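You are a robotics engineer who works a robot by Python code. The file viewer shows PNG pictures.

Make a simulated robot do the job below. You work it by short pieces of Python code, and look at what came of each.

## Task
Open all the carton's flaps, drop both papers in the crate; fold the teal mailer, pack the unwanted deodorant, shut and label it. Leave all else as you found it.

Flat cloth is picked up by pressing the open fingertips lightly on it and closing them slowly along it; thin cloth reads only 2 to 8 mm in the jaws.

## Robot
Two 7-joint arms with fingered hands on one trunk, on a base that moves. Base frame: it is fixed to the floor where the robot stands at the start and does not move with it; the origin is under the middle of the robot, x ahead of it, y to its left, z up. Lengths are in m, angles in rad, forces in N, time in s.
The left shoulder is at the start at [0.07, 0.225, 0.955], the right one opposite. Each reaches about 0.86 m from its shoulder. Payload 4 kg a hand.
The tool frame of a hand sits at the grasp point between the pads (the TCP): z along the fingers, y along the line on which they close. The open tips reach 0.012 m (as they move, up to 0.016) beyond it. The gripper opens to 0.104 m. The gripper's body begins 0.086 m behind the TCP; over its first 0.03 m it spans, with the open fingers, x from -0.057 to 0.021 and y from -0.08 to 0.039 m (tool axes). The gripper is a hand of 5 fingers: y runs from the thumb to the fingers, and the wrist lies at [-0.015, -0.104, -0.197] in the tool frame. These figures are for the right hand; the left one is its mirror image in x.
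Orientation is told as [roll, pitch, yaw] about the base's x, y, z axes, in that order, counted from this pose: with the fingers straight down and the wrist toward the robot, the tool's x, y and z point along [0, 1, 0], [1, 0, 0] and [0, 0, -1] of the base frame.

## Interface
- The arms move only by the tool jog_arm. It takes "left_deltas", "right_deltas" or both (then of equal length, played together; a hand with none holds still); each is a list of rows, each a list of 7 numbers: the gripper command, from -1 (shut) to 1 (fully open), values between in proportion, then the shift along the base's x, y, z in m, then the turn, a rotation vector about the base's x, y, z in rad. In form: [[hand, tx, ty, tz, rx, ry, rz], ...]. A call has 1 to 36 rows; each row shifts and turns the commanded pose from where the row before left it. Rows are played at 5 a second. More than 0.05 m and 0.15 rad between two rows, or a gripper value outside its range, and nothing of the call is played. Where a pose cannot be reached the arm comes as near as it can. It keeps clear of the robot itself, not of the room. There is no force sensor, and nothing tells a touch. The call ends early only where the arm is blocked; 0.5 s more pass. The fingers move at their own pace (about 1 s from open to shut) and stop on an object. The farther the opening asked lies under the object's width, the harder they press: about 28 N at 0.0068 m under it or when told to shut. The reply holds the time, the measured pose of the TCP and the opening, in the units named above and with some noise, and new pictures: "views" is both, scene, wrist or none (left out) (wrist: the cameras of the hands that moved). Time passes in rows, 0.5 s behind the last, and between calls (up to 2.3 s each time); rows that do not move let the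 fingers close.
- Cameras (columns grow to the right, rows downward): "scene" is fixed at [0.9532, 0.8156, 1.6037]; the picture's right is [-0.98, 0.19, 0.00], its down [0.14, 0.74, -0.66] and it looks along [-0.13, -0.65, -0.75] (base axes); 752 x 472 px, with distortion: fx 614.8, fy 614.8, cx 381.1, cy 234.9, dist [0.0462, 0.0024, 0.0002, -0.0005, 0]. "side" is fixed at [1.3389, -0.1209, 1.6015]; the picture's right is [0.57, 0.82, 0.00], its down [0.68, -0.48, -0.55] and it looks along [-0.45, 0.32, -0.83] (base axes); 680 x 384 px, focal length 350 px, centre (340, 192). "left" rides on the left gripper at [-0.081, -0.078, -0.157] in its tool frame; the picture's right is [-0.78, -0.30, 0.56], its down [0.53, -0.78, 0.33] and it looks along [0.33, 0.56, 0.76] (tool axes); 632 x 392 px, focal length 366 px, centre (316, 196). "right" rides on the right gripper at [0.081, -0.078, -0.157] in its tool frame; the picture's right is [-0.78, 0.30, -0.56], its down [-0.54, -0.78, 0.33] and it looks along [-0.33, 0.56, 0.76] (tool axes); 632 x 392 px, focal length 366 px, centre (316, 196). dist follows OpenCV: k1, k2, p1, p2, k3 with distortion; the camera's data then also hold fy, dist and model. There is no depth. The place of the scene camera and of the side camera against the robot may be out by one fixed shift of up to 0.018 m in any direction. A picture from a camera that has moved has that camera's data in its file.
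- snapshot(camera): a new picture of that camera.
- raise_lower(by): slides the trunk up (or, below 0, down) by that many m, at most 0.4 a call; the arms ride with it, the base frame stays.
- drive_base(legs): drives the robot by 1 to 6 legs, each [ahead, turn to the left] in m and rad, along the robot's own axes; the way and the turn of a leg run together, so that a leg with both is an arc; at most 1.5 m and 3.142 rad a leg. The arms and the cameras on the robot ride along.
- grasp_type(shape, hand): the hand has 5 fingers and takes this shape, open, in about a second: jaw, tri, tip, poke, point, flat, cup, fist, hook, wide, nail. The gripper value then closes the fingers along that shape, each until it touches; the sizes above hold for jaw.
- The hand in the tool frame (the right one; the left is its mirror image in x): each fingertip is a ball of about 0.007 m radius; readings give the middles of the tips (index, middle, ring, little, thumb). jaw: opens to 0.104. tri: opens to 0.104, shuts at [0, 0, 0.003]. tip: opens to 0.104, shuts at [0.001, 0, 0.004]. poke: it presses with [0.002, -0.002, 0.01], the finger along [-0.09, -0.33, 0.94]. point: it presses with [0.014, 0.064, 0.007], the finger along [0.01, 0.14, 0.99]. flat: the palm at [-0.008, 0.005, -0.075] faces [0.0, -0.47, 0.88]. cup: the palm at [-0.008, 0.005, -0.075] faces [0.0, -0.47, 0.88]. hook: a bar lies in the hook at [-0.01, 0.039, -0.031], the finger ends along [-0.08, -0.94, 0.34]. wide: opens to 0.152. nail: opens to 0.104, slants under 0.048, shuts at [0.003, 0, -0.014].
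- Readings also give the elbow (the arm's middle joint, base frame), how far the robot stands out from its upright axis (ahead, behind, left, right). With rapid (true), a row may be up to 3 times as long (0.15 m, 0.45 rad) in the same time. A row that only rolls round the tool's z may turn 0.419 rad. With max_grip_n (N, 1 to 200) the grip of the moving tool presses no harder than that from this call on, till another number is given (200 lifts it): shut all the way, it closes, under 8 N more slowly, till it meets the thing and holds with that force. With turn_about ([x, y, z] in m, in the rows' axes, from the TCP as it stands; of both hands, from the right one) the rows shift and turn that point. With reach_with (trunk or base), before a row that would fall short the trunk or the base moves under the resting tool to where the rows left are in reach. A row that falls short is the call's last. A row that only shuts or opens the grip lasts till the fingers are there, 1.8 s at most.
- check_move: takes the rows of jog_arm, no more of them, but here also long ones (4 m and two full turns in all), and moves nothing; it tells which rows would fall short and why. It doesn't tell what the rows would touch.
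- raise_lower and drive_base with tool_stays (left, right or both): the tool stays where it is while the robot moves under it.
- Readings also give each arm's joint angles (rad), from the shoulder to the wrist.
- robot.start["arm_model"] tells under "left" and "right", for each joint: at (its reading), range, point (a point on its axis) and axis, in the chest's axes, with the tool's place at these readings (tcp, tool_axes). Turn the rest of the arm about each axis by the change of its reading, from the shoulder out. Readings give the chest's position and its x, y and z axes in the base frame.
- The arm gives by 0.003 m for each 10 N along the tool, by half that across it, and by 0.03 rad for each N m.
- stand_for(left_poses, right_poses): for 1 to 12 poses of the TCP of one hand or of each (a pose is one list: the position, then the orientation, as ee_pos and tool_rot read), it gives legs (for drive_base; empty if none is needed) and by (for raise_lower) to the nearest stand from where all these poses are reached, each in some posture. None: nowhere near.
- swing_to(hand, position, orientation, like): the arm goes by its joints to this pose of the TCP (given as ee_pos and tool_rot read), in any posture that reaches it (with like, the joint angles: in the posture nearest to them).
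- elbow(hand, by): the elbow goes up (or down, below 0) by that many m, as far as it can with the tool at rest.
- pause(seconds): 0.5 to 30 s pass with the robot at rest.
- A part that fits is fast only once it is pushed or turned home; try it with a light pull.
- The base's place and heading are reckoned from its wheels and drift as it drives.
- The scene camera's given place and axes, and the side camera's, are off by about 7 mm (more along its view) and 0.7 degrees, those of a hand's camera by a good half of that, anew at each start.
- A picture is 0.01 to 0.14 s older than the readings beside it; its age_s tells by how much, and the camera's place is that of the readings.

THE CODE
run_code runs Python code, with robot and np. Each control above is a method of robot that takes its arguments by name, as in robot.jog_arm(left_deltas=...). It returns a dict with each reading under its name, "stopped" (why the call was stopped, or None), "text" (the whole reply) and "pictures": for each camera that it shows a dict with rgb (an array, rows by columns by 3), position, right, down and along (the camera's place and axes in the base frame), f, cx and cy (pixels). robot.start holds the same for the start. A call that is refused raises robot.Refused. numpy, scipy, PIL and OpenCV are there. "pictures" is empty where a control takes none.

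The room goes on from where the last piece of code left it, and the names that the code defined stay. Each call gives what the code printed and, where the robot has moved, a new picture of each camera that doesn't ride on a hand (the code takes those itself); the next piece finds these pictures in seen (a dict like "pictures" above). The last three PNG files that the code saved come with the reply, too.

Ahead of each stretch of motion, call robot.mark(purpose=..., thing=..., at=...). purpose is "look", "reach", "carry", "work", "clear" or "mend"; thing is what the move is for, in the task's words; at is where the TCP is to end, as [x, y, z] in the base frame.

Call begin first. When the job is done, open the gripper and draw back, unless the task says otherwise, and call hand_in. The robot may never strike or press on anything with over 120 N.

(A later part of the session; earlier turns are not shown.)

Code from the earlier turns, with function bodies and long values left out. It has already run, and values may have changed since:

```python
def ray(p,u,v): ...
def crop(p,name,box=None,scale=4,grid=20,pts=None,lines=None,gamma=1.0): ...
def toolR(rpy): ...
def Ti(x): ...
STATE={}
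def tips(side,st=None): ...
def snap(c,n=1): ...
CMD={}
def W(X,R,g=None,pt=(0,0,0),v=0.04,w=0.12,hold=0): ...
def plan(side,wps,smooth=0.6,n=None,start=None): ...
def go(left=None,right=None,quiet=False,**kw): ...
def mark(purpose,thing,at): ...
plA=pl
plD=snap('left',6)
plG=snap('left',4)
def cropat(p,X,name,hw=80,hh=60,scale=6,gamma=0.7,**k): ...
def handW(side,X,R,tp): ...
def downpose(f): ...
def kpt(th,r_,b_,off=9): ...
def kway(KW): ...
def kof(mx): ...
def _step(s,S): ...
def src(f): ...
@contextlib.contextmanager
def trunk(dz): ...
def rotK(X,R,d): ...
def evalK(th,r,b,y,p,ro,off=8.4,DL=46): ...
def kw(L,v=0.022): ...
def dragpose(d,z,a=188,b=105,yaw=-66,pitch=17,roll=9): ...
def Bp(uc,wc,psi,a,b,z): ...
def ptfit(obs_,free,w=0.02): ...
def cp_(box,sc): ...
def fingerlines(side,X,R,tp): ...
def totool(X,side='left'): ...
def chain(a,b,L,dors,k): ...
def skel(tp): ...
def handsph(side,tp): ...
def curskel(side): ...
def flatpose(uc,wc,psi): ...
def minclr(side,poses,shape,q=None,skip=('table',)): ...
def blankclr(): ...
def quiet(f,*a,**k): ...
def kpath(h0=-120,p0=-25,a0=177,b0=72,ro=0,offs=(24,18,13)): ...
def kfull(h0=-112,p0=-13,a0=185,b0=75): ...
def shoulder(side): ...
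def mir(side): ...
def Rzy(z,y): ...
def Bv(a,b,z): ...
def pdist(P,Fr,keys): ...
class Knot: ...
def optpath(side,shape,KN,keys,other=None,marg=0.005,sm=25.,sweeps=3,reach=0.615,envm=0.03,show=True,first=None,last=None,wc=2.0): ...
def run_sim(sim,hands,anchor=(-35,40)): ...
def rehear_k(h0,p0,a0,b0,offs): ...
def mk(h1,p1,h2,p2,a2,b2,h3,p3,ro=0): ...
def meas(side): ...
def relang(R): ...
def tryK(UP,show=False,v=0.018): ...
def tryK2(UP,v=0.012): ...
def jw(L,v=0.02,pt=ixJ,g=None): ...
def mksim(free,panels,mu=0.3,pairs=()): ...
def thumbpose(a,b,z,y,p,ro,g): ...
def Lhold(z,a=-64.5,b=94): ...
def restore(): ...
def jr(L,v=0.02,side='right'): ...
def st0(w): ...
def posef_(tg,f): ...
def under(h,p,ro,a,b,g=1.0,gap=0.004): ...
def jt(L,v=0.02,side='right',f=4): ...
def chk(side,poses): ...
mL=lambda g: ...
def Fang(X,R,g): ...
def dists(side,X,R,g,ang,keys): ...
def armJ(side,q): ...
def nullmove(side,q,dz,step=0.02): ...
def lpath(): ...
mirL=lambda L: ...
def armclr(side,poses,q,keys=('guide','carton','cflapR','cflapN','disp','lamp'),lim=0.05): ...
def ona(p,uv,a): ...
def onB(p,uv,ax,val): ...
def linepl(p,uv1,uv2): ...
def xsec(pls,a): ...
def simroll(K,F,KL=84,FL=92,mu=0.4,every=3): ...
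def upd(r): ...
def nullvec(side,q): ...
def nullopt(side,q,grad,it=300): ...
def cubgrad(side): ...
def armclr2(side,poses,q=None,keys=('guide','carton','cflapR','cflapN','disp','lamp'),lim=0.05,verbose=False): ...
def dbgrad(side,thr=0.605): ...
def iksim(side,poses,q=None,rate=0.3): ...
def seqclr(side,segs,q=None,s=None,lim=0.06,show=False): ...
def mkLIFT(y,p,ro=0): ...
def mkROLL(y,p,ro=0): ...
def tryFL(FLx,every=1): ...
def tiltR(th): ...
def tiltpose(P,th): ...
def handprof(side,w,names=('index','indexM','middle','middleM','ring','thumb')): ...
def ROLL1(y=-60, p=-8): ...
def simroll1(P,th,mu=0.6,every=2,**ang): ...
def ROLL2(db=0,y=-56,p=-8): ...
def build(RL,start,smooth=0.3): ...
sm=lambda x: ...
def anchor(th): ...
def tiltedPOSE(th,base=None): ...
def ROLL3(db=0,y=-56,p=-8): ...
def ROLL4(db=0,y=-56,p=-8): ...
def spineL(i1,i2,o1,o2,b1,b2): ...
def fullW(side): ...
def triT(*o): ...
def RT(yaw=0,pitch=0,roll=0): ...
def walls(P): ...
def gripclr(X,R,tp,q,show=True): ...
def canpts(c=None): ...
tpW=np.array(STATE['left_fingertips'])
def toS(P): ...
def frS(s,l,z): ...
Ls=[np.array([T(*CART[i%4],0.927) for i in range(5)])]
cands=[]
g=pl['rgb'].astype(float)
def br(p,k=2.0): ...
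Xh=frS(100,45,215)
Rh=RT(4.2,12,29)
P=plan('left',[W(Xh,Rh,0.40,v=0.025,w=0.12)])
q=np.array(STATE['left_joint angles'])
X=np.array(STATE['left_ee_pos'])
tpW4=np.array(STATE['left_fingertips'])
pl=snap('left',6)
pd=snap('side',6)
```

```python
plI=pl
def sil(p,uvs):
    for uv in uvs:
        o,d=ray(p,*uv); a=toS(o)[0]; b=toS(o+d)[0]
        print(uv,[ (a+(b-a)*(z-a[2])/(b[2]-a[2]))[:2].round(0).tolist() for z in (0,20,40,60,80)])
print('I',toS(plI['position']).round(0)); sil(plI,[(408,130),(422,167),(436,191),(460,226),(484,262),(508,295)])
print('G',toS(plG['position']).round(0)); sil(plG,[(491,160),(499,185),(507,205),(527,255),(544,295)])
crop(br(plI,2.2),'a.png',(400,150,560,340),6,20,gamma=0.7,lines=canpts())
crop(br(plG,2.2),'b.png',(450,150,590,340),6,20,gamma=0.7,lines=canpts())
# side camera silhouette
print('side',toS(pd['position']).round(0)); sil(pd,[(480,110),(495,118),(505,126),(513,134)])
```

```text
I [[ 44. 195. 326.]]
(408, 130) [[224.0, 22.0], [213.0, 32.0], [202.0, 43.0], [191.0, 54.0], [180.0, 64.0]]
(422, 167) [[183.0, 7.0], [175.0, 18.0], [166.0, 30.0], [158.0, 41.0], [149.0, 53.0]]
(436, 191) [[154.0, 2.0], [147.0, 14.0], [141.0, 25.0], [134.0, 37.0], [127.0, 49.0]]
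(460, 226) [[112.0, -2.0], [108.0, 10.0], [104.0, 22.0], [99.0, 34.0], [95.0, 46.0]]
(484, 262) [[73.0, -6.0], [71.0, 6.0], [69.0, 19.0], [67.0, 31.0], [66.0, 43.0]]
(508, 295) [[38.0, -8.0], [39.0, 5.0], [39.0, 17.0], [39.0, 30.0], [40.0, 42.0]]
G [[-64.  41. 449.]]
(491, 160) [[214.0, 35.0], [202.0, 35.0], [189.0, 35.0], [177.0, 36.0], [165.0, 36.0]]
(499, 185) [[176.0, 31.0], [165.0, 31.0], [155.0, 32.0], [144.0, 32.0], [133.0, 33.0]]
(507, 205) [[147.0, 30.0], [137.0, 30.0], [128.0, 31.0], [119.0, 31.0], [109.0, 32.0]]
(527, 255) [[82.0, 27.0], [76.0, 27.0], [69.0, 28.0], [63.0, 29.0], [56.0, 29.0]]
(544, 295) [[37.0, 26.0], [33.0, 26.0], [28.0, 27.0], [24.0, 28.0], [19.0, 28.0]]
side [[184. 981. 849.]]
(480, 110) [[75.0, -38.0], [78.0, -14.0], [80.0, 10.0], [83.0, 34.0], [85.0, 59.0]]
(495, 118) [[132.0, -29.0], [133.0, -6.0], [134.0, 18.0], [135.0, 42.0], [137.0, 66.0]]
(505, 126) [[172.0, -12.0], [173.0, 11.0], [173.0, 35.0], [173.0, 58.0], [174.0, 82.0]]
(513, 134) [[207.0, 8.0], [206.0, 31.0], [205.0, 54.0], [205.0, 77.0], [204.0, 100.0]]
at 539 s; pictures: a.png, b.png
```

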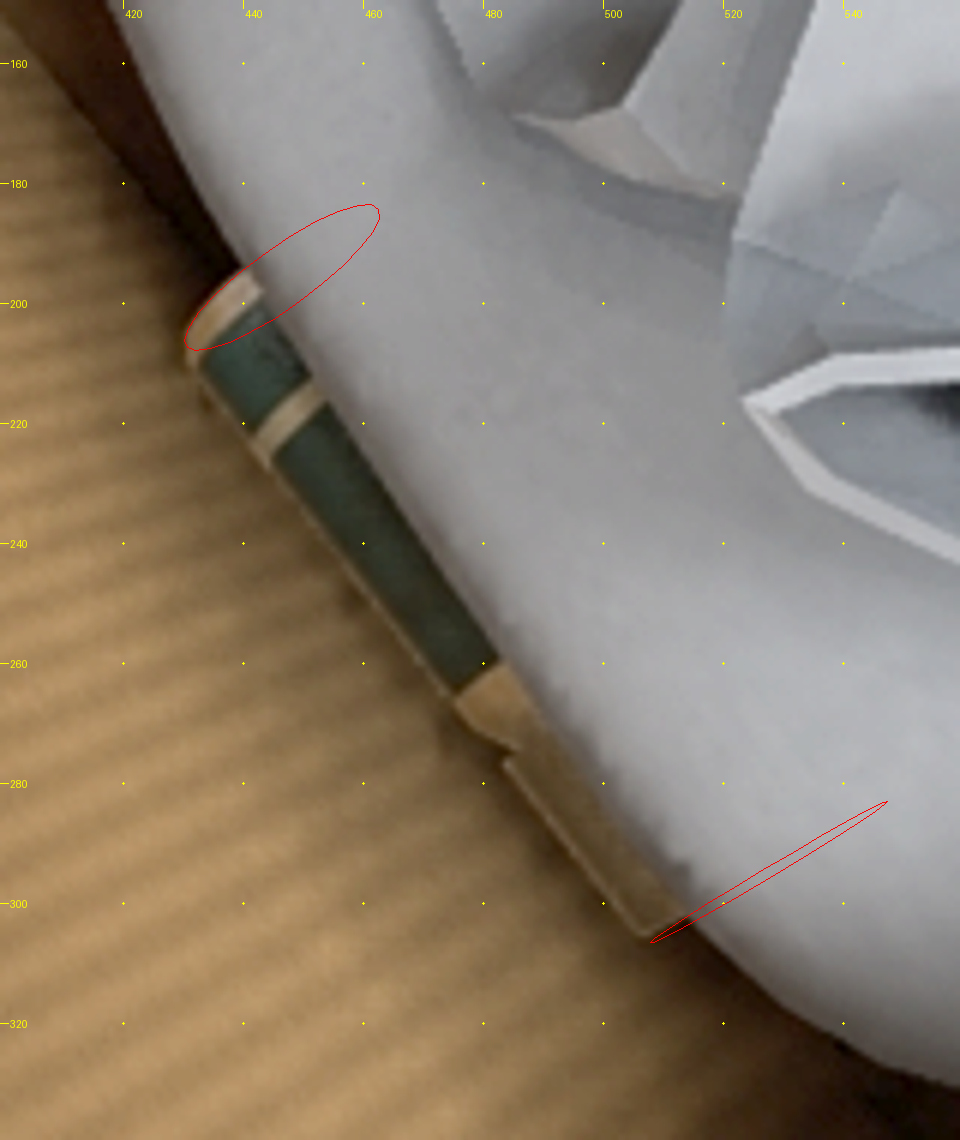

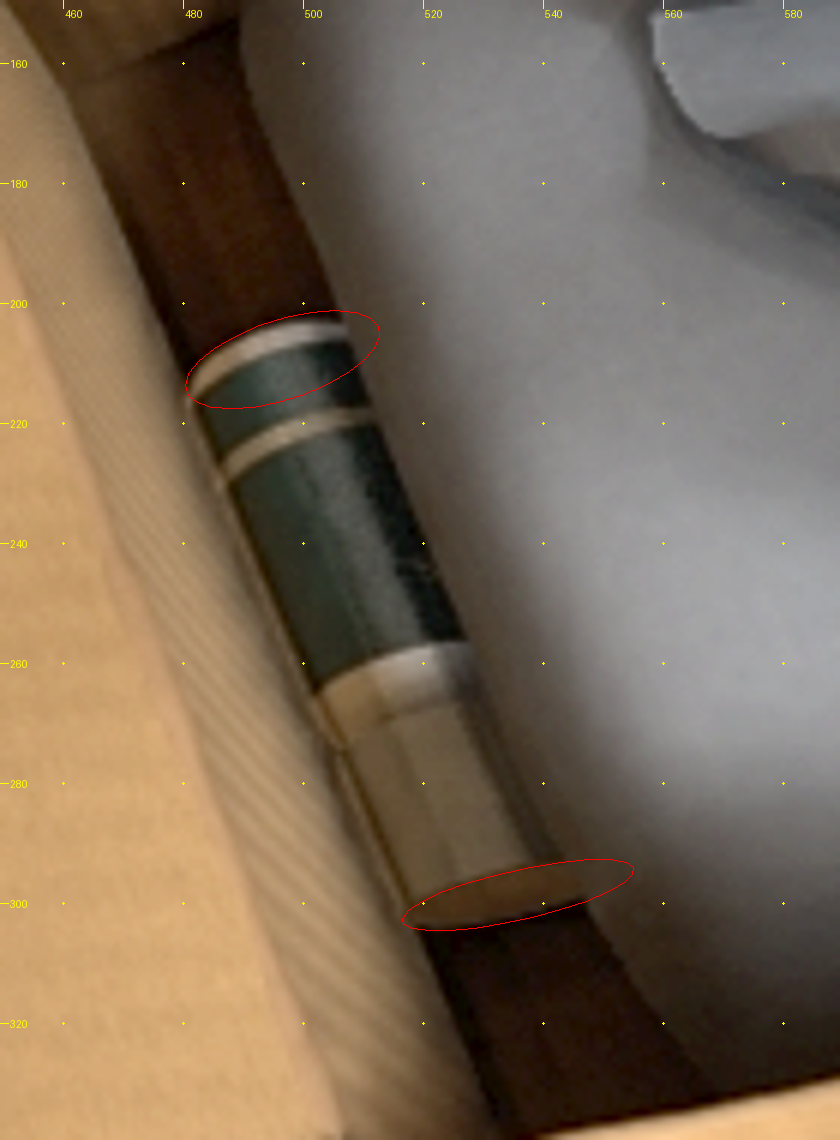

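```python
def tpw(gap):
    f=(gap-0.1057)/(0.1512-0.1057); t=tpW4+(tpW-tpW4)*f
    t[:,2]=tpW4[:,2]+(tpW[:,2]-tpW4[:,2])*(0.55*f+0.45*f*f); return t
def cpose(yaw,pitch,roll,tp,sth,c,zi):
    R=RT(4.2+yaw,pitch,roll); X=frS(85,30,30)
    S,L=handW('left',X,R,tp); Q=toS(S[:,:3]); tq=toS(X+tp@R.T)
    dl=c-(Q[:,1]-1000*S[:,3]).min()
    X=frS(85+sth-tq[4,0],30+dl,30+zi-tq[0,2]); return X,R
def crep(X,R,tp,q):
    print('TCP',toS(X)[0].round(0),'tips',toS(X+tp@R.T).round(0).tolist()); 
    S,L=handW('left',X,R,tp); print('   cam',toS(S[L=='cam'][0,:3])[0].round(0),end=' '); return gripclr(X,R,tp,q)
q=np.array(STATE['left_joint angles']); tp=tpw(0.128)
for a in [(-3,12,45,tp,16,1.5,70),(-3,12,45,tp,16,1.5,38),(-4,11,36,tp,16,1.0,9),(-4,11,36,tp,50,1.0,9),(-4,4,36,tpw(0.107),56,1.0,14),(-4,4,36,tpw(0.107),56,4,60)]:
    X,R=cpose(*a); q=crep(X,R,a[3],q)
```

```text
TCP [85.  9. 86.] tips [[153.0, 21.0, 70.0], [157.0, 7.0, 81.0], [161.0, -2.0, 96.0], [162.0, 1.0, 121.0], [16.0, 9.0, 105.0]]
   cam [  3. 185. 161.] wL/thumb -1 wN/cam 5 cflapN/cam 7 cflapL/palm 24 | cam [0.53  0.741 0.915] wrist [0.53  0.792 1.009] elbow [0.266 0.855 1.16 ] [ 1.1   1.05 -1.61  1.13  0.57 -0.98  0.53] 0.0001
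TCP [85.  9. 54.] tips [[153.0, 21.0, 38.0], [157.0, 7.0, 49.0], [161.0, -2.0, 64.0], [162.0, 1.0, 89.0], [16.0, 9.0, 73.0]]
   cam [  3. 185. 129.] wL/thumb -1 wN/cam 5 cflapN/wrist 13 cflapL/palm 38 | cam [0.53  0.741 0.883] wrist [0.53  0.792 0.977] elbow [0.27  0.843 1.14 ] [ 1.01  0.99 -1.57  1.03  0.54 -0.93  0.55] 0.0001
TCP [85. 11. 23.] tips [[154.0, 23.0, 9.0], [157.0, 8.0, 18.0], [161.0, -3.0, 31.0], [161.0, -4.0, 57.0], [16.0, 9.0, 40.0]]
   cam [  5. 174. 123.] wL/thumb -1 wN/wrist 3 cflapN/wrist 3 cflapL/palm 42 | cam [0.531 0.752 0.877] wrist [0.528 0.817 0.962] elbow [0.268 0.84  1.13 ] [ 0.97  0.98 -1.53  0.93  0.67 -0.76  0.51] 0.0001
TCP [119.  11.  23.] tips [[188.0, 23.0, 9.0], [191.0, 8.0, 18.0], [195.0, -3.0, 31.0], [195.0, -4.0, 57.0], [50.0, 9.0, 40.0]]
   cam [ 39. 174. 123.] wF/middleM 18 wL/thumb -1 wN/arm 21 cflapN/arm 20 cflapL/palm 42 | cam [0.565 0.755 0.877] wrist [0.562 0.819 0.962] elbow [0.294 0.802 1.117] [ 1.    0.84 -1.52  0.65  0.79 -0.68  0.33] 0.0
TCP [116.  14.  23.] tips [[176.0, 23.0, 14.0], [178.0, 7.0, 24.0], [181.0, -4.0, 37.0], [179.0, -5.0, 60.0], [56.0, 9.0, 27.0]]
   cam [ 25. 176. 115.] wF/middleM 30 wL/thumb -1 wN/arm 1 cflapN/arm 2 cflapL/palm 44 | cam [0.551 0.751 0.869] wrist [0.538 0.816 0.953] elbow [0.277 0.825 1.12 ] [ 0.96  0.92 -1.52  0.83  0.55 -0.66  0.63] 0.0
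TCP [116.  17.  69.] tips [[176.0, 26.0, 60.0], [178.0, 10.0, 70.0], [181.0, -1.0, 83.0], [179.0, -2.0, 106.0], [56.0, 12.0, 73.0]]
   cam [ 25. 179. 161.] wF/middleM 30 wL/thumb 2 wN/cam 27 cflapN/cam 28 cflapL/palm 20 | cam [0.551 0.748 0.915] wrist [0.538 0.813 0.999] elbow [0.267 0.849 1.146] [ 1.03  1.02 -1.51  1.    0.58 -0.77  0.6 ] 0.0001
at 539 s; pictures: none, as the robot has not moved
```

```python
MI=np.array([-1,1,1])
def cpose(yaw,pitch,roll,tp,sth,c,zi):
    R=RT(4.2+yaw,pitch,roll); X=frS(85,30,30)
    S,L=handW('left',X,R,tp*MI); Q=toS(S[:,:3]); tq=toS(X+tp@R.T)
    dl=c-(Q[:,1]-1000*S[:,3]).min()
    X=frS(85+sth-tq[4,0],30+dl,30+zi-tq[0,2]); return X,R
def crep(X,R,tp,q):
    print('TCP',toS(X)[0].round(0),'tips',toS(X+tp@R.T).round(0).tolist()); 
    S,L=handW('left',X,R,tp*MI); print('   cam',toS(S[L=='cam'][0,:3])[0].round(0),end=' '); return gripclr(X,R,tp*MI,q)
q=np.array(STATE['left_joint angles']); tp=tpw(0.128)
for a in [(-2,12,45,tp,16,1.5,70),(-2,12,45,tp,16,1.5,38),(-3,9,36,tp,16,1.0,9),(-3,9,36,tp,55,1.0,9),(-3,4,36,tpw(0.107),61,1.0,14),(-3,4,36,tpw(0.107),61,4,60)]:
    X,R=cpose(*a); q=crep(X,R,a[3],q)
```

```text
TCP [85. 21. 86.] tips [[153.0, 31.0, 70.0], [157.0, 18.0, 81.0], [161.0, 9.0, 96.0], [162.0, 12.0, 121.0], [16.0, 22.0, 105.0]]
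   cam [  6. 198. 161.] wF/middleM 47 wL/ring -1 wN/cam 8 cflapN/cam 10 cflapL/littleP 33 | cam [0.534 0.728 0.915] wrist [0.533 0.779 1.009] elbow [0.271 0.85  1.159] [ 1.1   1.03 -1.62  1.13  0.57 -1.01  0.55] 0.0001
TCP [85. 21. 54.] tips [[153.0, 31.0, 38.0], [157.0, 18.0, 49.0], [161.0, 9.0, 64.0], [162.0, 12.0, 89.0], [16.0, 22.0, 73.0]]
   cam [  6. 198. 129.] wF/middleM 47 wL/ring -1 wN/cam 8 cflapN/wrist 14 cflapL/palm 47 | cam [0.534 0.728 0.883] wrist [0.533 0.779 0.977] elbow [0.274 0.838 1.138] [ 1.02  0.97 -1.57  1.04  0.53 -0.96  0.57] 0.0001
TCP [86. 24. 20.] tips [[155.0, 36.0, 9.0], [158.0, 20.0, 18.0], [161.0, 9.0, 31.0], [160.0, 8.0, 57.0], [16.0, 23.0, 36.0]]
   cam [  5. 188. 118.] wF/middleM 47 wL/little -1 wN/wrist -3 cflapN/wrist -4 | cam [0.532 0.738 0.872] wrist [0.525 0.802 0.957] elbow [0.268 0.839 1.127] [ 0.96  0.97 -1.53  0.97  0.6  -0.78  0.61] 0.0001
TCP [125.  24.  20.] tips [[194.0, 36.0, 9.0], [197.0, 20.0, 18.0], [200.0, 9.0, 31.0], [199.0, 8.0, 57.0], [55.0, 23.0, 36.0]]
   cam [ 44. 188. 118.] wF/middleM 8 wL/little -1 wN/arm 16 cflapN/arm 17 | cam [0.571 0.74  0.872] wrist [0.564 0.805 0.957] elbow [0.296 0.797 1.114] [ 1.    0.81 -1.52  0.66  0.73 -0.69  0.42] 0.0
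TCP [121.  28.  23.] tips [[181.0, 36.0, 14.0], [183.0, 20.0, 24.0], [185.0, 9.0, 37.0], [184.0, 8.0, 60.0], [61.0, 24.0, 27.0]]
   cam [ 33. 192. 115.] wF/middleM 21 wL/little -1 wN/arm 4 cflapN/arm 4 | cam [0.56  0.736 0.869] wrist [0.546 0.801 0.953] elbow [0.283 0.816 1.118] [ 0.97  0.88 -1.53  0.81  0.56 -0.69  0.65] 0.0001
TCP [121.  31.  69.] tips [[181.0, 39.0, 60.0], [183.0, 23.0, 70.0], [185.0, 12.0, 83.0], [184.0, 11.0, 106.0], [61.0, 27.0, 73.0]]
   cam [ 33. 195. 161.] wF/middleM 21 wL/little 2 wN/cam 35 cflapN/cam 35 cflapL/palm 32 | cam [0.56  0.733 0.915] wrist [0.546 0.797 0.999] elbow [0.275 0.84  1.144] [ 1.04  0.98 -1.52  0.99  0.58 -0.8   0.62] 0.0001
at 539 s; pictures: none, as the robot has not moved
```

```python
tp=tpw(0.128)
X1,R1=cpose(-1,13,43,tp,30,8,135); X2,R2=cpose(-2,12,45,tp,25,2.0,68)
P=plan('left',[W(X1,R1,0.68,v=0.025,w=0.10),W(X2,R2,0.68,v=0.018)])
print(len(P)); q=np.array(STATE['left_joint angles'])
for X,R,g in P[1::2]+[P[-1]]: q=gripclr(X,R,tp*MI,q)
mark('reach','deodorant',cpose(-3,8,33,tp,16,1.0,8)[0])
r=go(left=P)
print(STATE['left_fingertips']); print(toS(tips('left')).round(1))
tpW7=np.array(STATE['left_fingertips'])
pl=snap('left',6); pd=snap('side',6)
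crop(br(pl,1.8),'a.png',None,2,20,gamma=0.75,lines=canpts(),pts=tips('left'))
crop(pd,'b.png',(400,40,560,190),7,20,gamma=0.6,pts=tips('left'))
```

```text
9
wF/middleM 41 wL/ring 26 cflapL/ring 30 | cam [0.562 0.724 1.06 ] wrist [0.557 0.793 1.142] elbow [0.264 0.87  1.211] [ 1.36  1.13 -1.59  1.23  0.87 -1.15  0.36] 0.0002
wF/middleM 34 wL/ring 6 wN/thumb 44 cflapN/thumb 41 cflapL/little 15 | cam [0.554 0.722 0.989] wrist [0.553 0.777 1.08 ] elbow [0.271 0.858 1.185] [ 1.23  1.07 -1.57  1.19  0.69 -1.12  0.41] 0.0002
wF/middleM 36 wL/ring 2 wN/cam 27 cflapN/cam 26 cflapL/little 20 | cam [0.548 0.725 0.947] wrist [0.547 0.777 1.04 ] elbow [0.273 0.851 1.167] [ 1.14  1.04 -1.56  1.13  0.62 -1.06  0.46] 0.0
wF/middleM 38 wL/ring -0 wN/cam 18 cflapN/cam 19 cflapL/littleP 33 | cam [0.543 0.728 0.915] wrist [0.542 0.779 1.009] elbow [0.275 0.844 1.152] [ 1.08  1.   -1.56  1.08  0.57 -1.01  0.51] 0.0
wF/middleM 38 wL/ring -0 wN/cam 17 cflapN/cam 19 cflapL/littleP 34 | cam [0.543 0.728 0.913] wrist [0.542 0.779 1.007] elbow [0.275 0.843 1.151] [ 1.07  1.   -1.55  1.07  0.56 -1.01  0.51] 0.0
left at T [0.6075 0.9114 0.8379] err mm [-0.8  0.7 -0.4] rot err [0.    0.001 0.006] gap 0.1275 elbow [0.287 0.839 1.172] q [1.257, 0.991, -1.868, 1.08, 0.677, -0.956, 0.604]
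t 541.7 chest z 1.2401
[[-0.0064, 0.0704, -0.0042], [0.0111, 0.0712, -0.0025], [0.0278, 0.0709, -0.0071], [0.0422, 0.0682, -0.0265], [-0.0006, -0.071, -0.0055]]
[[161.5  30.   67.7]
 [165.   16.5  78.5]
 [168.1   8.   93.3]
 [170.3  11.7 117.2]
 [ 24.4  22.9 102.1]]
at 542 s; pictures: scene, side, a.png, b.png
```

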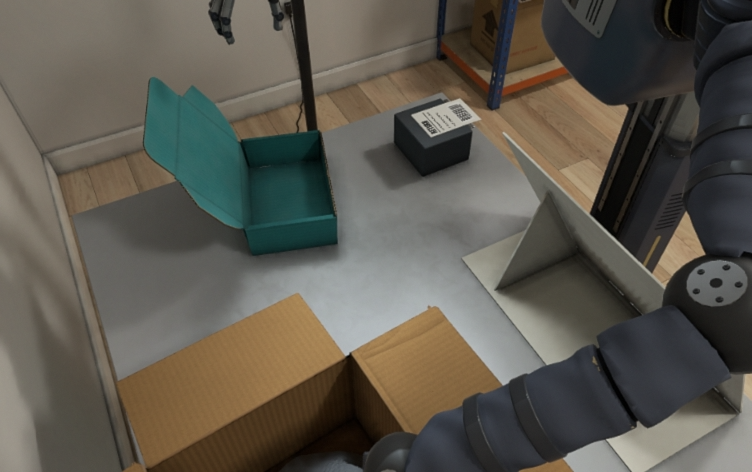

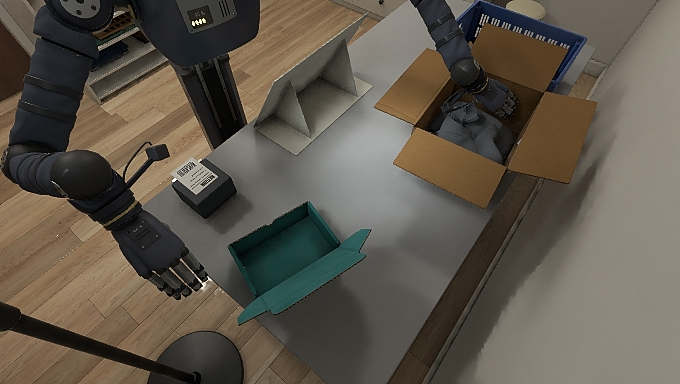

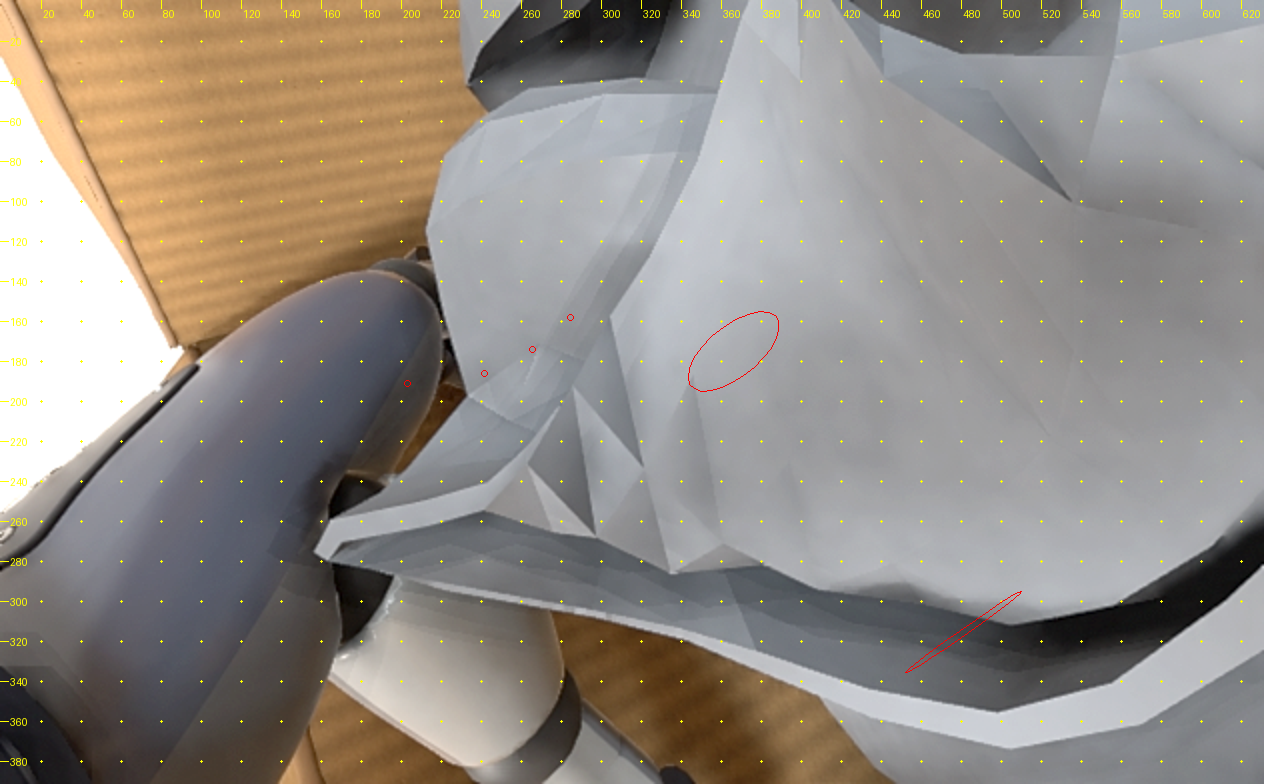

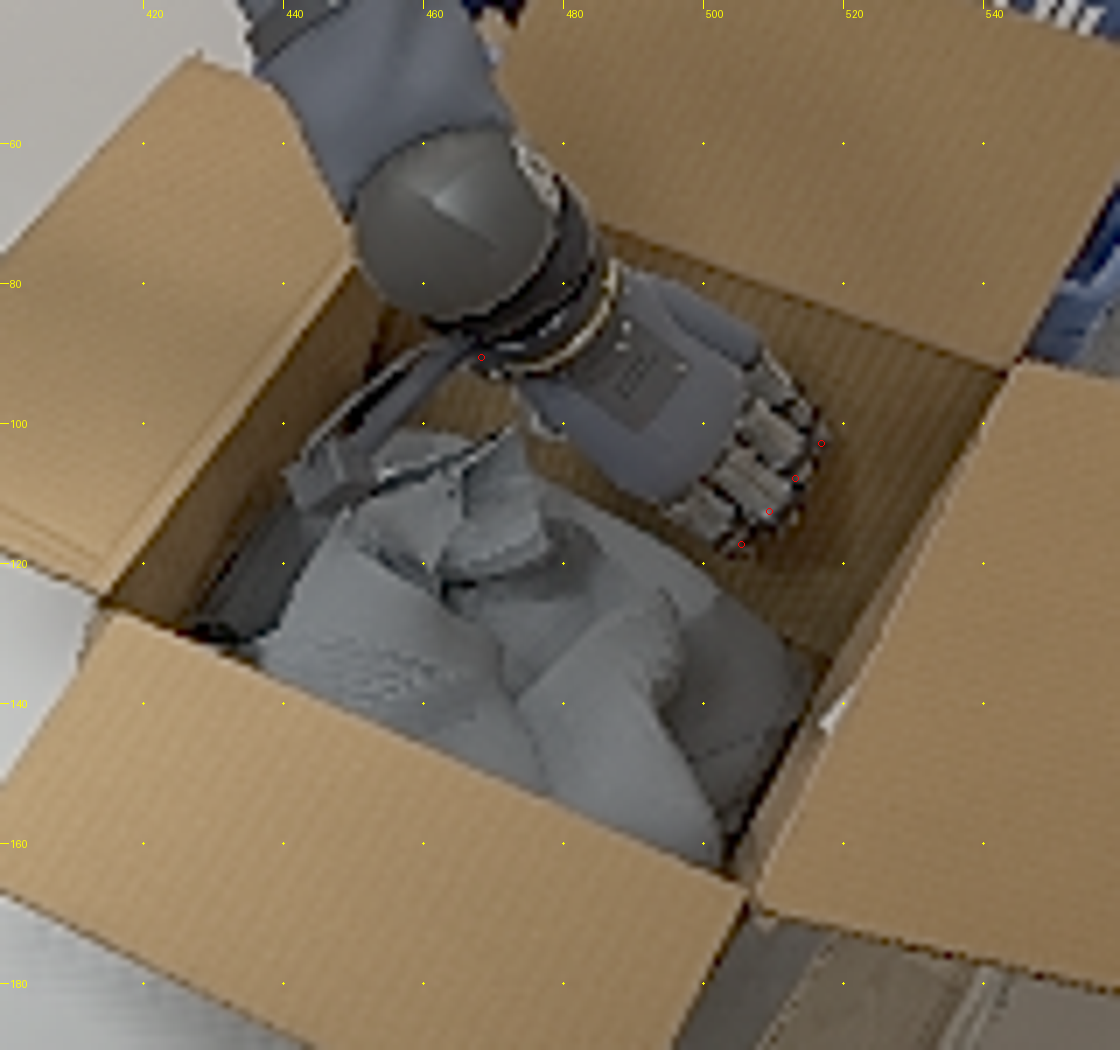

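```python
tp=tpW7; q=np.array(STATE['left_joint angles'])
A1=cpose(-2,12,45,tp,20,1.0,38); A2=cpose(-3.5,8.5,33,tp,15,1.0,8.5)
for a in (A1,A2): q=crep(*a,tp,q)
P=plan('left',[W(*A1,0.68,v=0.009),W(*A2,0.68,v=0.008,w=0.05)])
print(len(P))
r=go(left=P)
print(((np.array(STATE['left_fingertips'])-tpW7)*1000).round(1).tolist()); print(toS(tips('left')).round(1))
pl=snap('left',4); pd=snap('side',6)
crop(br(pl,1.8),'a.png',None,1.5,20,gamma=0.75,lines=canpts(),pts=tips('left'))
crop(pd,'b.png',(400,40,560,190),7,20,gamma=0.6,pts=tips('left'),lines=Ls)
```

```text
TCP [89. 20. 54.] tips [[157.0, 30.0, 38.0], [161.0, 17.0, 49.0], [164.0, 8.0, 64.0], [166.0, 12.0, 87.0], [20.0, 22.0, 72.0]]
   cam [ 11. 197. 129.] wF/middleM 44 wL/ring -1 wN/cam 13 cflapN/wrist 17 cflapL/palm 46 | cam [0.538 0.729 0.883] wrist [0.537 0.78  0.977] elbow [0.278 0.836 1.139] [ 1.05  0.97 -1.61  1.02  0.56 -0.95  0.56] 0.0001
TCP [85. 25. 19.] tips [[154.0, 36.0, 8.0], [157.0, 21.0, 16.0], [159.0, 10.0, 29.0], [160.0, 8.0, 54.0], [15.0, 24.0, 34.0]]
   cam [  4. 184. 125.] wF/middleM 48 wL/little -1 wN/wrist -2 cflapN/wrist -3 | cam [0.53  0.742 0.879] wrist [0.523 0.811 0.96 ] elbow [0.265 0.845 1.13 ] [ 0.98  1.   -1.55  0.98  0.66 -0.74  0.61] 0.0001
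11
left at T [0.5997 0.9079 0.7775] err mm [0.1 1.4 4.6] rot err [ 0.003 -0.009  0.006] gap 0.1275 elbow [0.279 0.84  1.156] q [1.124, 0.993, -1.833, 0.988, 0.733, -0.686, 0.716]
t 544.3 chest z 1.2421
[[2.4, 0.3, -1.2], [0.0, 0.0, 0.0], [0.0, 0.0, 0.0], [0.0, 0.0, 0.0], [0.6, -0.5, 1.0]]
[[155.2  33.5  16. ]
 [157.2  19.4  21.7]
 [159.4   8.   34.6]
 [160.1   6.5  58.8]
 [ 14.9  22.   37.1]]
at 544 s; pictures: scene, side, a.png, b.png
```

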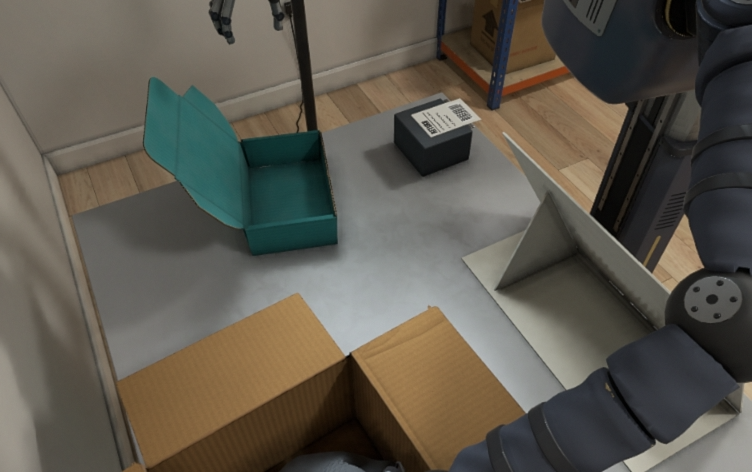

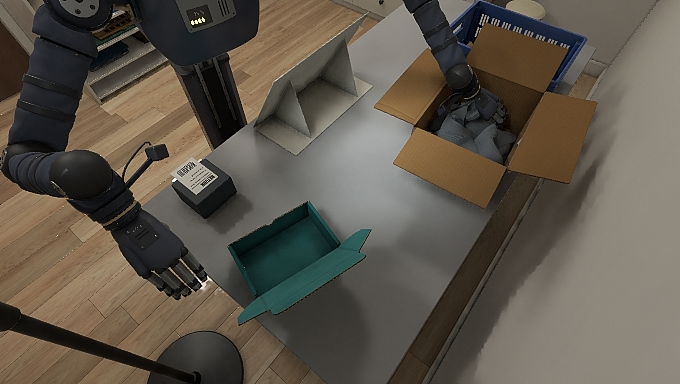

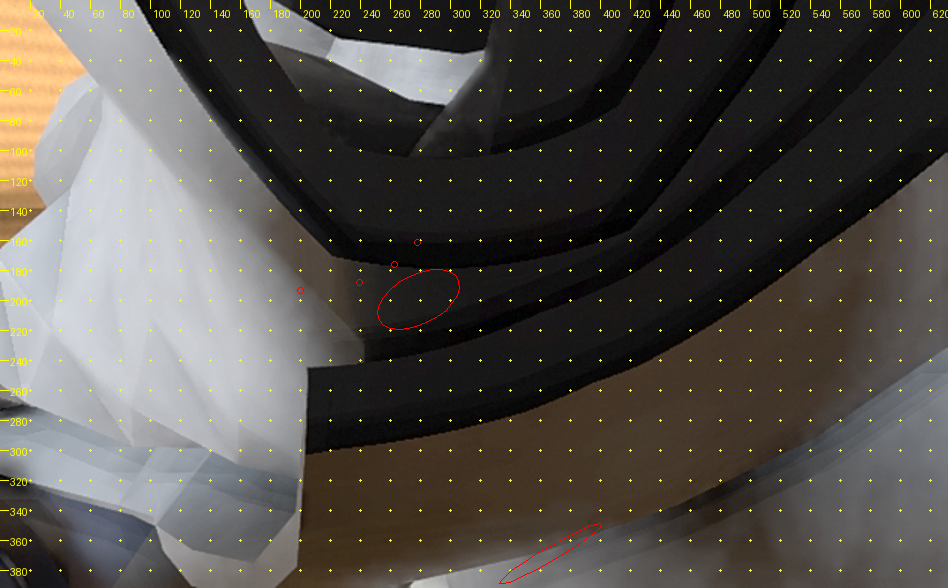

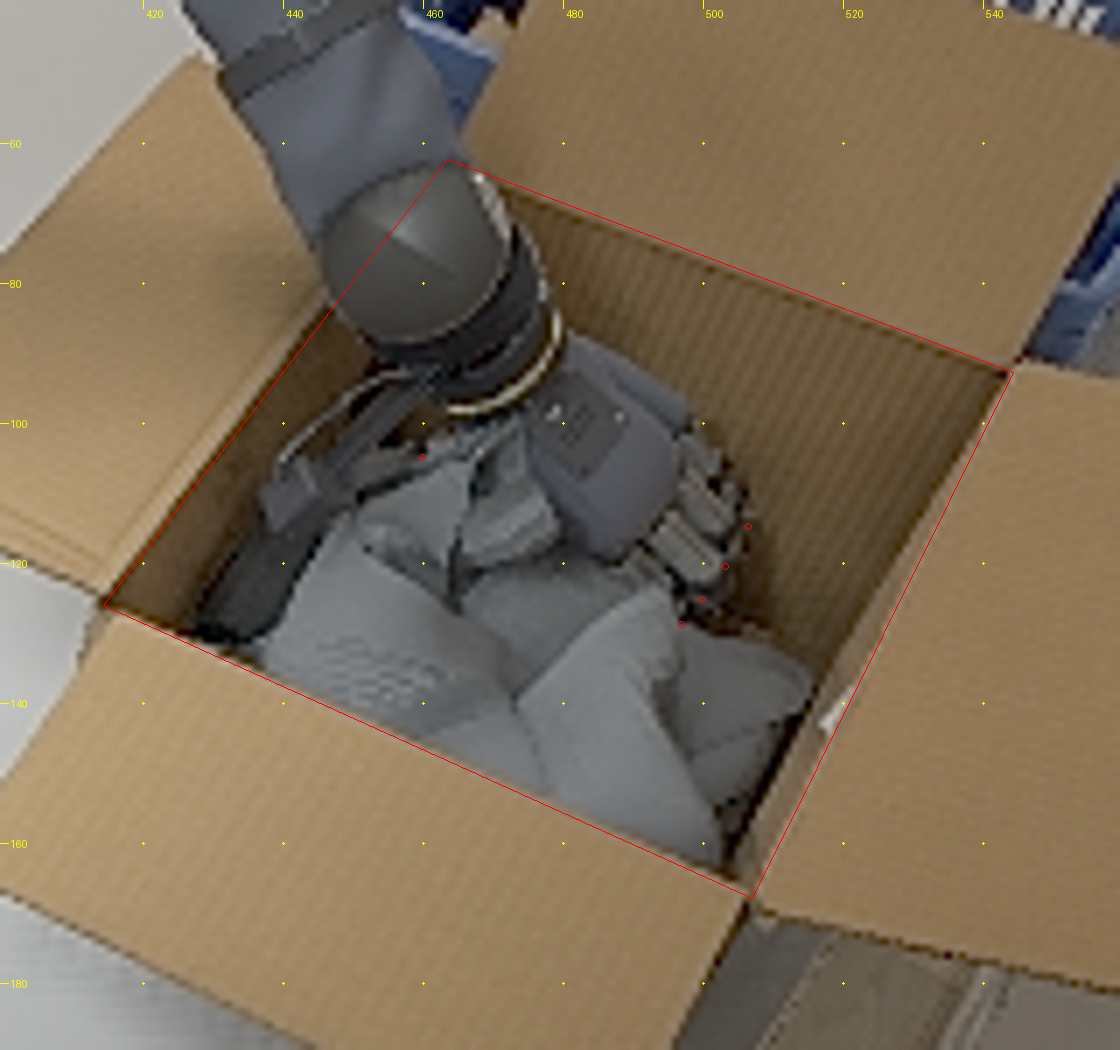

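```python
tp=tpW7; q=np.array(STATE['left_joint angles'])
B1=cpose(-3.5,6,33,tp,24,1.0,13.5); B2=cpose(-3.5,3.5,33,tp,51,1.0,18); B3=cpose(-3.5,3.5,33,tpW4,61.5,1.0,18)
for a,t in ((B1,tp),(B2,tp),(B3,tpW4)): q=crep(*a,t,q)
P=plan('left',[W(*B1,0.68,v=0.005,w=0.02),W(*B2,0.68,v=0.007,w=0.02)])
print(len(P))
r=go(left=P)
print(((np.array(STATE['left_fingertips'])-tpW7)*1000).round(1).tolist()); print(toS(tips('left')).round(1))
pl=snap('left',4); pd=snap('side',6)
crop(br(pl,1.8),'a.png',None,1.5,20,gamma=0.75,pts=tips('left'))
crop(pd,'b.png',(400,40,560,190),7,20,gamma=0.6,pts=tips('left'),lines=Ls)
```

```text
TCP [94. 25. 21.] tips [[164.0, 37.0, 13.0], [166.0, 21.0, 21.0], [168.0, 10.0, 34.0], [168.0, 8.0, 59.0], [24.0, 24.0, 33.0]]
   cam [  9. 183. 123.] wF/middleM 39 wL/little -1 wN/wrist -3 cflapN/wrist -3 cflapL/palm 49 | cam [0.535 0.743 0.877] wrist [0.524 0.811 0.958] elbow [0.269 0.84  1.133] [ 0.99  0.98 -1.6   0.95  0.63 -0.7   0.67] 0.0002
TCP [122.  25.  22.] tips [[191.0, 37.0, 18.0], [194.0, 21.0, 26.0], [195.0, 10.0, 39.0], [194.0, 8.0, 63.0], [51.0, 24.0, 31.0]]
   cam [ 32. 183. 121.] wF/middleM 12 wL/little -1 wN/arm 6 cflapN/arm 6 cflapL/palm 49 | cam [0.558 0.745 0.875] wrist [0.544 0.813 0.956] elbow [0.281 0.821 1.122] [ 0.99  0.9  -1.56  0.8   0.63 -0.63  0.63] 0.0001
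TCP [121.  29.  27.] tips [[180.0, 38.0, 18.0], [182.0, 22.0, 27.0], [185.0, 10.0, 39.0], [183.0, 8.0, 63.0], [62.0, 25.0, 29.0]]
   cam [ 31. 188. 126.] wF/middleM 22 wL/little -1 wN/arm 10 cflapN/arm 10 cflapL/palm 50 | cam [0.558 0.74  0.88 ] wrist [0.544 0.809 0.96 ] elbow [0.28  0.823 1.125] [ 0.99  0.91 -1.55  0.84  0.62 -0.66  0.64] 0.0001
9
left at T [0.6358 0.9095 0.7782] err mm [-0.4  0.2  1.9] rot err [ 0.003 -0.002  0.002] gap 0.1276 elbow [0.29  0.818 1.14 ] q [1.1, 0.906, -1.801, 0.822, 0.705, -0.602, 0.73]
t 546.6 chest z 1.2416
[[0.3, 0.3, -0.7], [0.0, 0.0, 0.0], [0.0, 0.0, 0.0], [0.0, 0.0, 0.0], [1.3, -2.8, 1.2]]
[[191.4  36.3  20.9]
 [193.3  20.7  28.2]
 [194.4   9.3  41.2]
 [193.2   7.7  65.4]
 [ 47.9  21.9  32.5]]
at 547 s; pictures: scene, side, a.png, b.png
```

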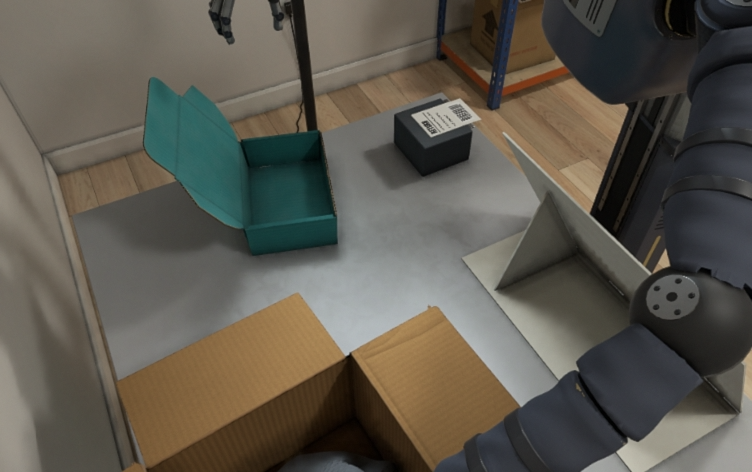

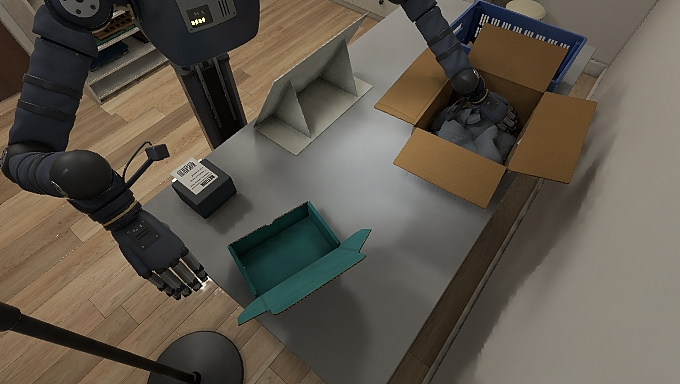

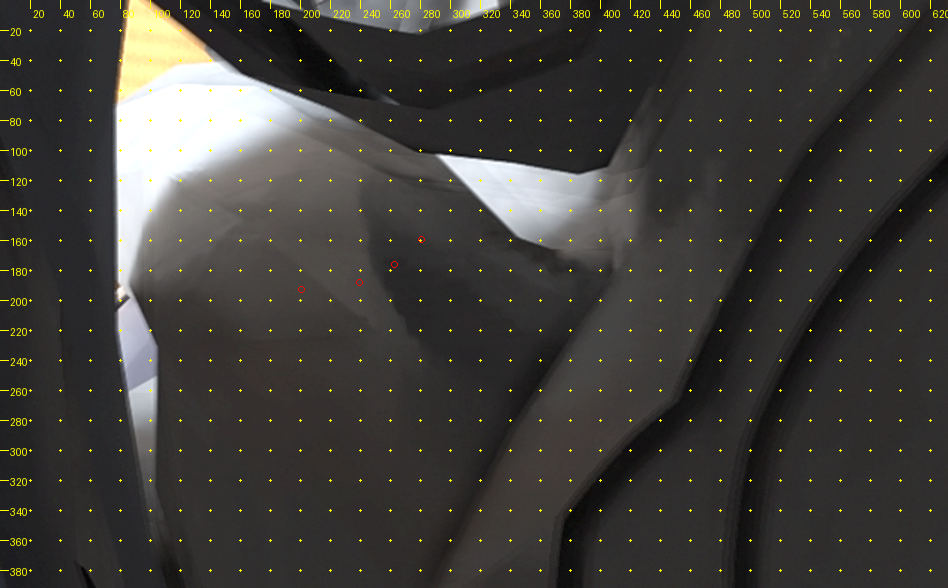

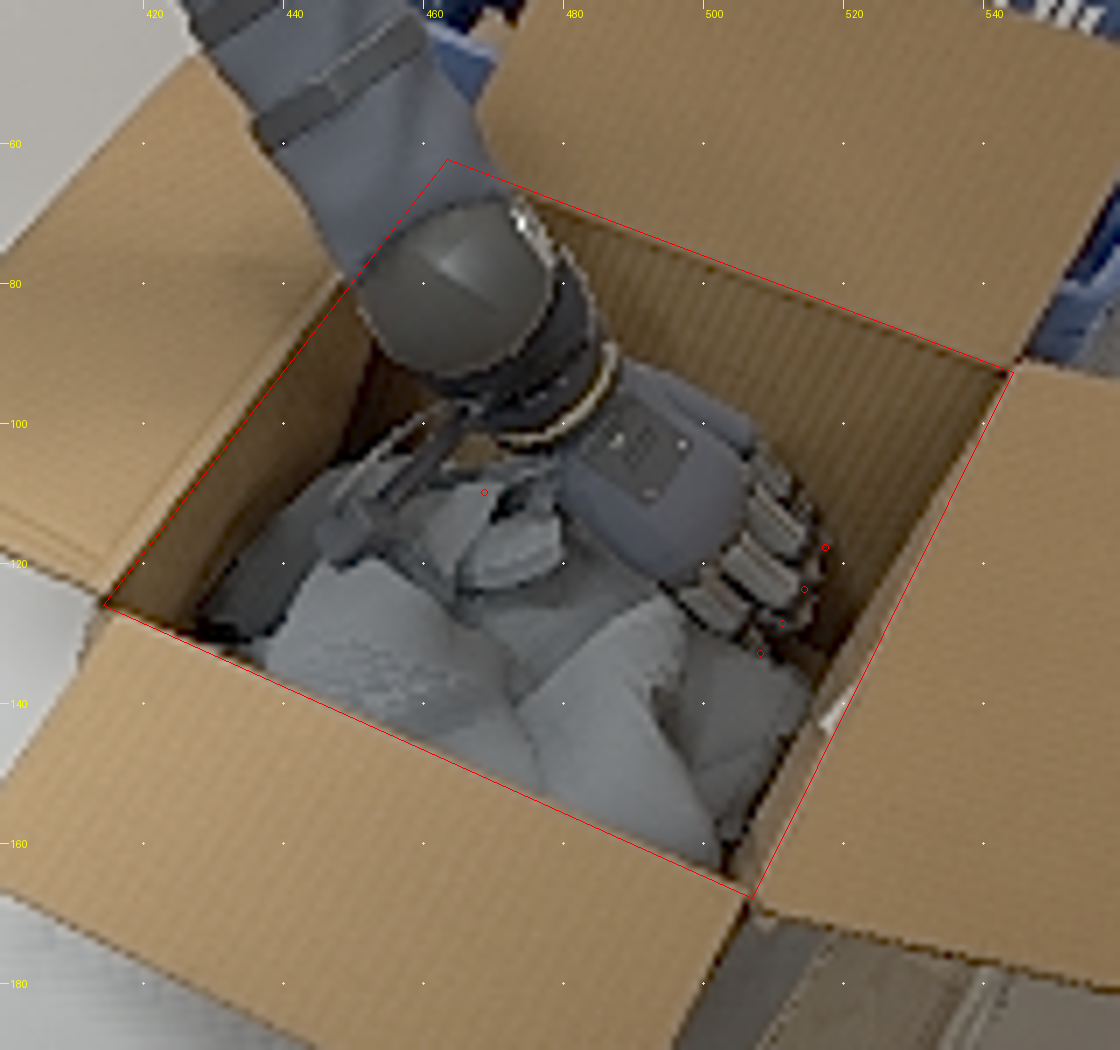

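```python
B3=cpose(-3.5,3.5,33,tpW4,61.0,1.0,16.5)
P=plan('left',[W(*B3,0.33,v=0.0018)],smooth=0.3)
P+= [P[-1]]*2
print(len(P),[round(p[2],2) for p in P])
r=go(left=P,max_grip_n=16)
print((np.array(STATE['left_fingertips'])*1000).round(1).tolist()); print(toS(tips('left')).round(1))
pd=snap('side',6)
crop(pd,'b.png',(400,40,560,190),7,20,gamma=0.6,pts=tips('left'),lines=Ls)
```

```text
7 [0.65, 0.55, 0.46, 0.36, 0.33, 0.33, 0.33]
left at T [0.6352 0.9062 0.7797] err mm [-0.8  1.5  0.4] rot err [ 0.003 -0.001  0.   ] gap 0.1132 elbow [0.287 0.82  1.14 ] q [1.105, 0.913, -1.799, 0.845, 0.691, -0.618, 0.742]
t 549.0 chest z 1.2416
[[-7.1, 59.2, 1.1], [11.8, 62.2, 2.0], [27.9, 58.5, 0.4], [42.9, 56.5, -18.9], [1.1, -51.8, 1.9]]
[[178.9  36.6  17.4]
 [183.5  20.6  26.8]
 [181.1   7.8  37.1]
 [180.7   5.7  61.6]
 [ 69.   22.6  27.8]]
at 549 s; pictures: scene, side, b.png
```

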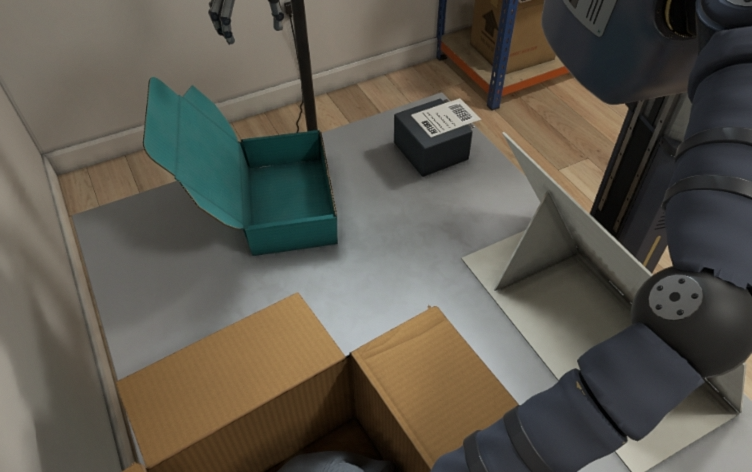

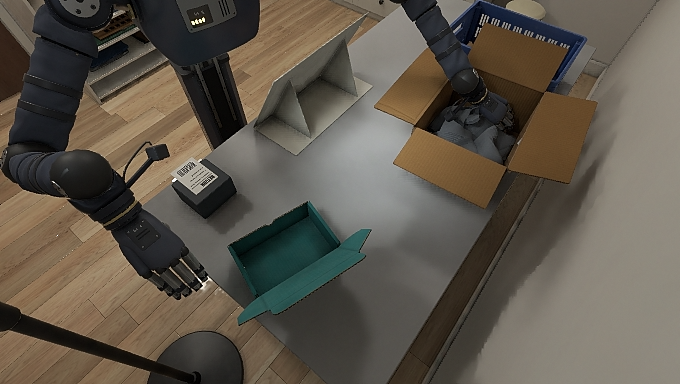

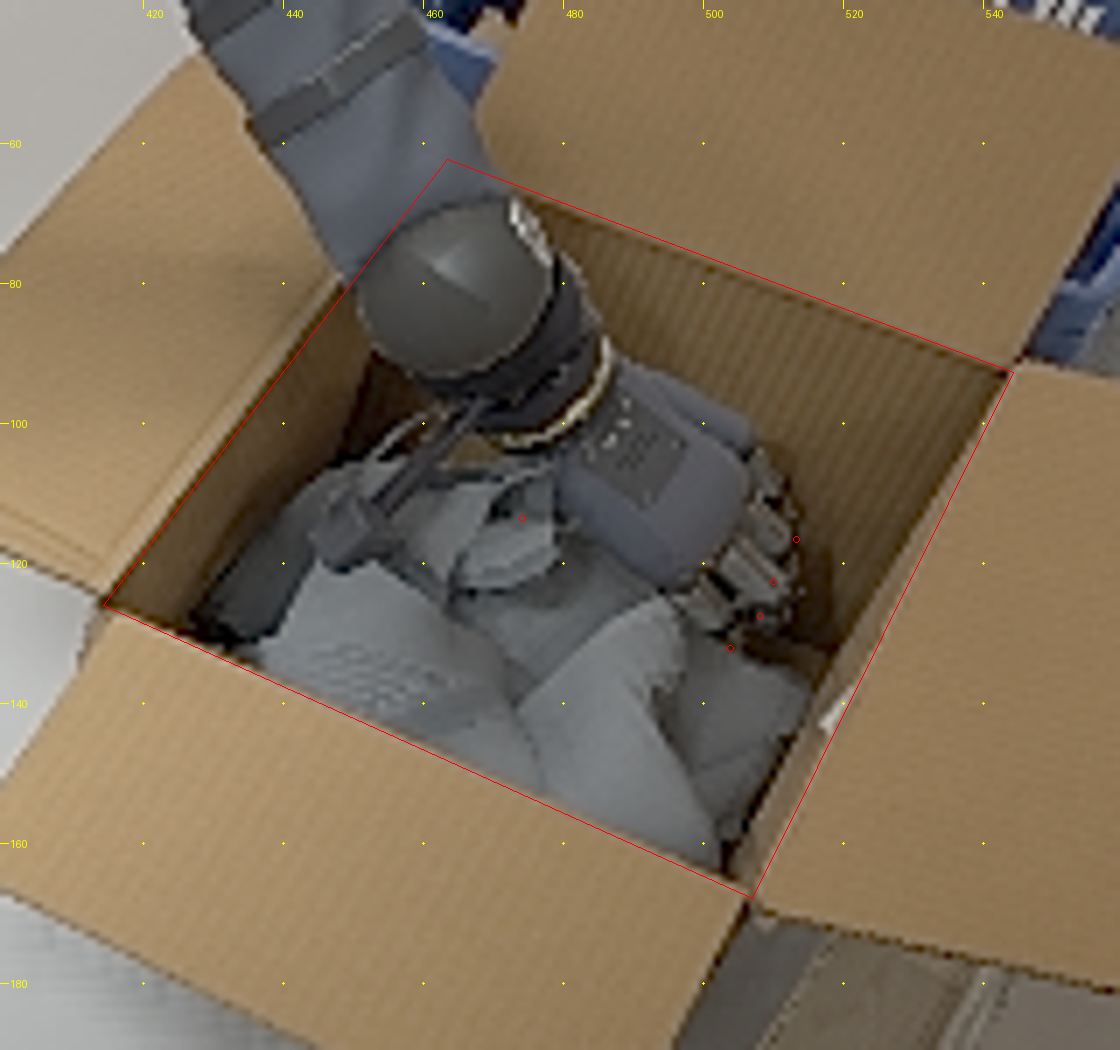

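```python
r=upd(robot.pause(seconds=0.5))
print(STATE['left_finger_gap'],(np.array(STATE['left_fingertips'])*1000).round(1).tolist()); print(toS(tips('left')).round(1))
print((1000*(np.array(STATE['left_ee_pos'])-CMD['left'][0])).round(1))
```

```text
0.1131 [[-7.1, 59.2, 1.1], [11.8, 62.2, 2.0], [27.9, 58.5, 0.4], [42.8, 55.8, -18.7], [1.1, -53.5, 1.5]]
[[179.1  36.7  17.4]
 [183.6  20.6  26.8]
 [181.3   7.9  37.1]
 [180.2   5.8  61.4]
 [ 67.5  22.8  28.2]]
[-0.6  1.5  0.4]
at 550 s; pictures: scene, side
```

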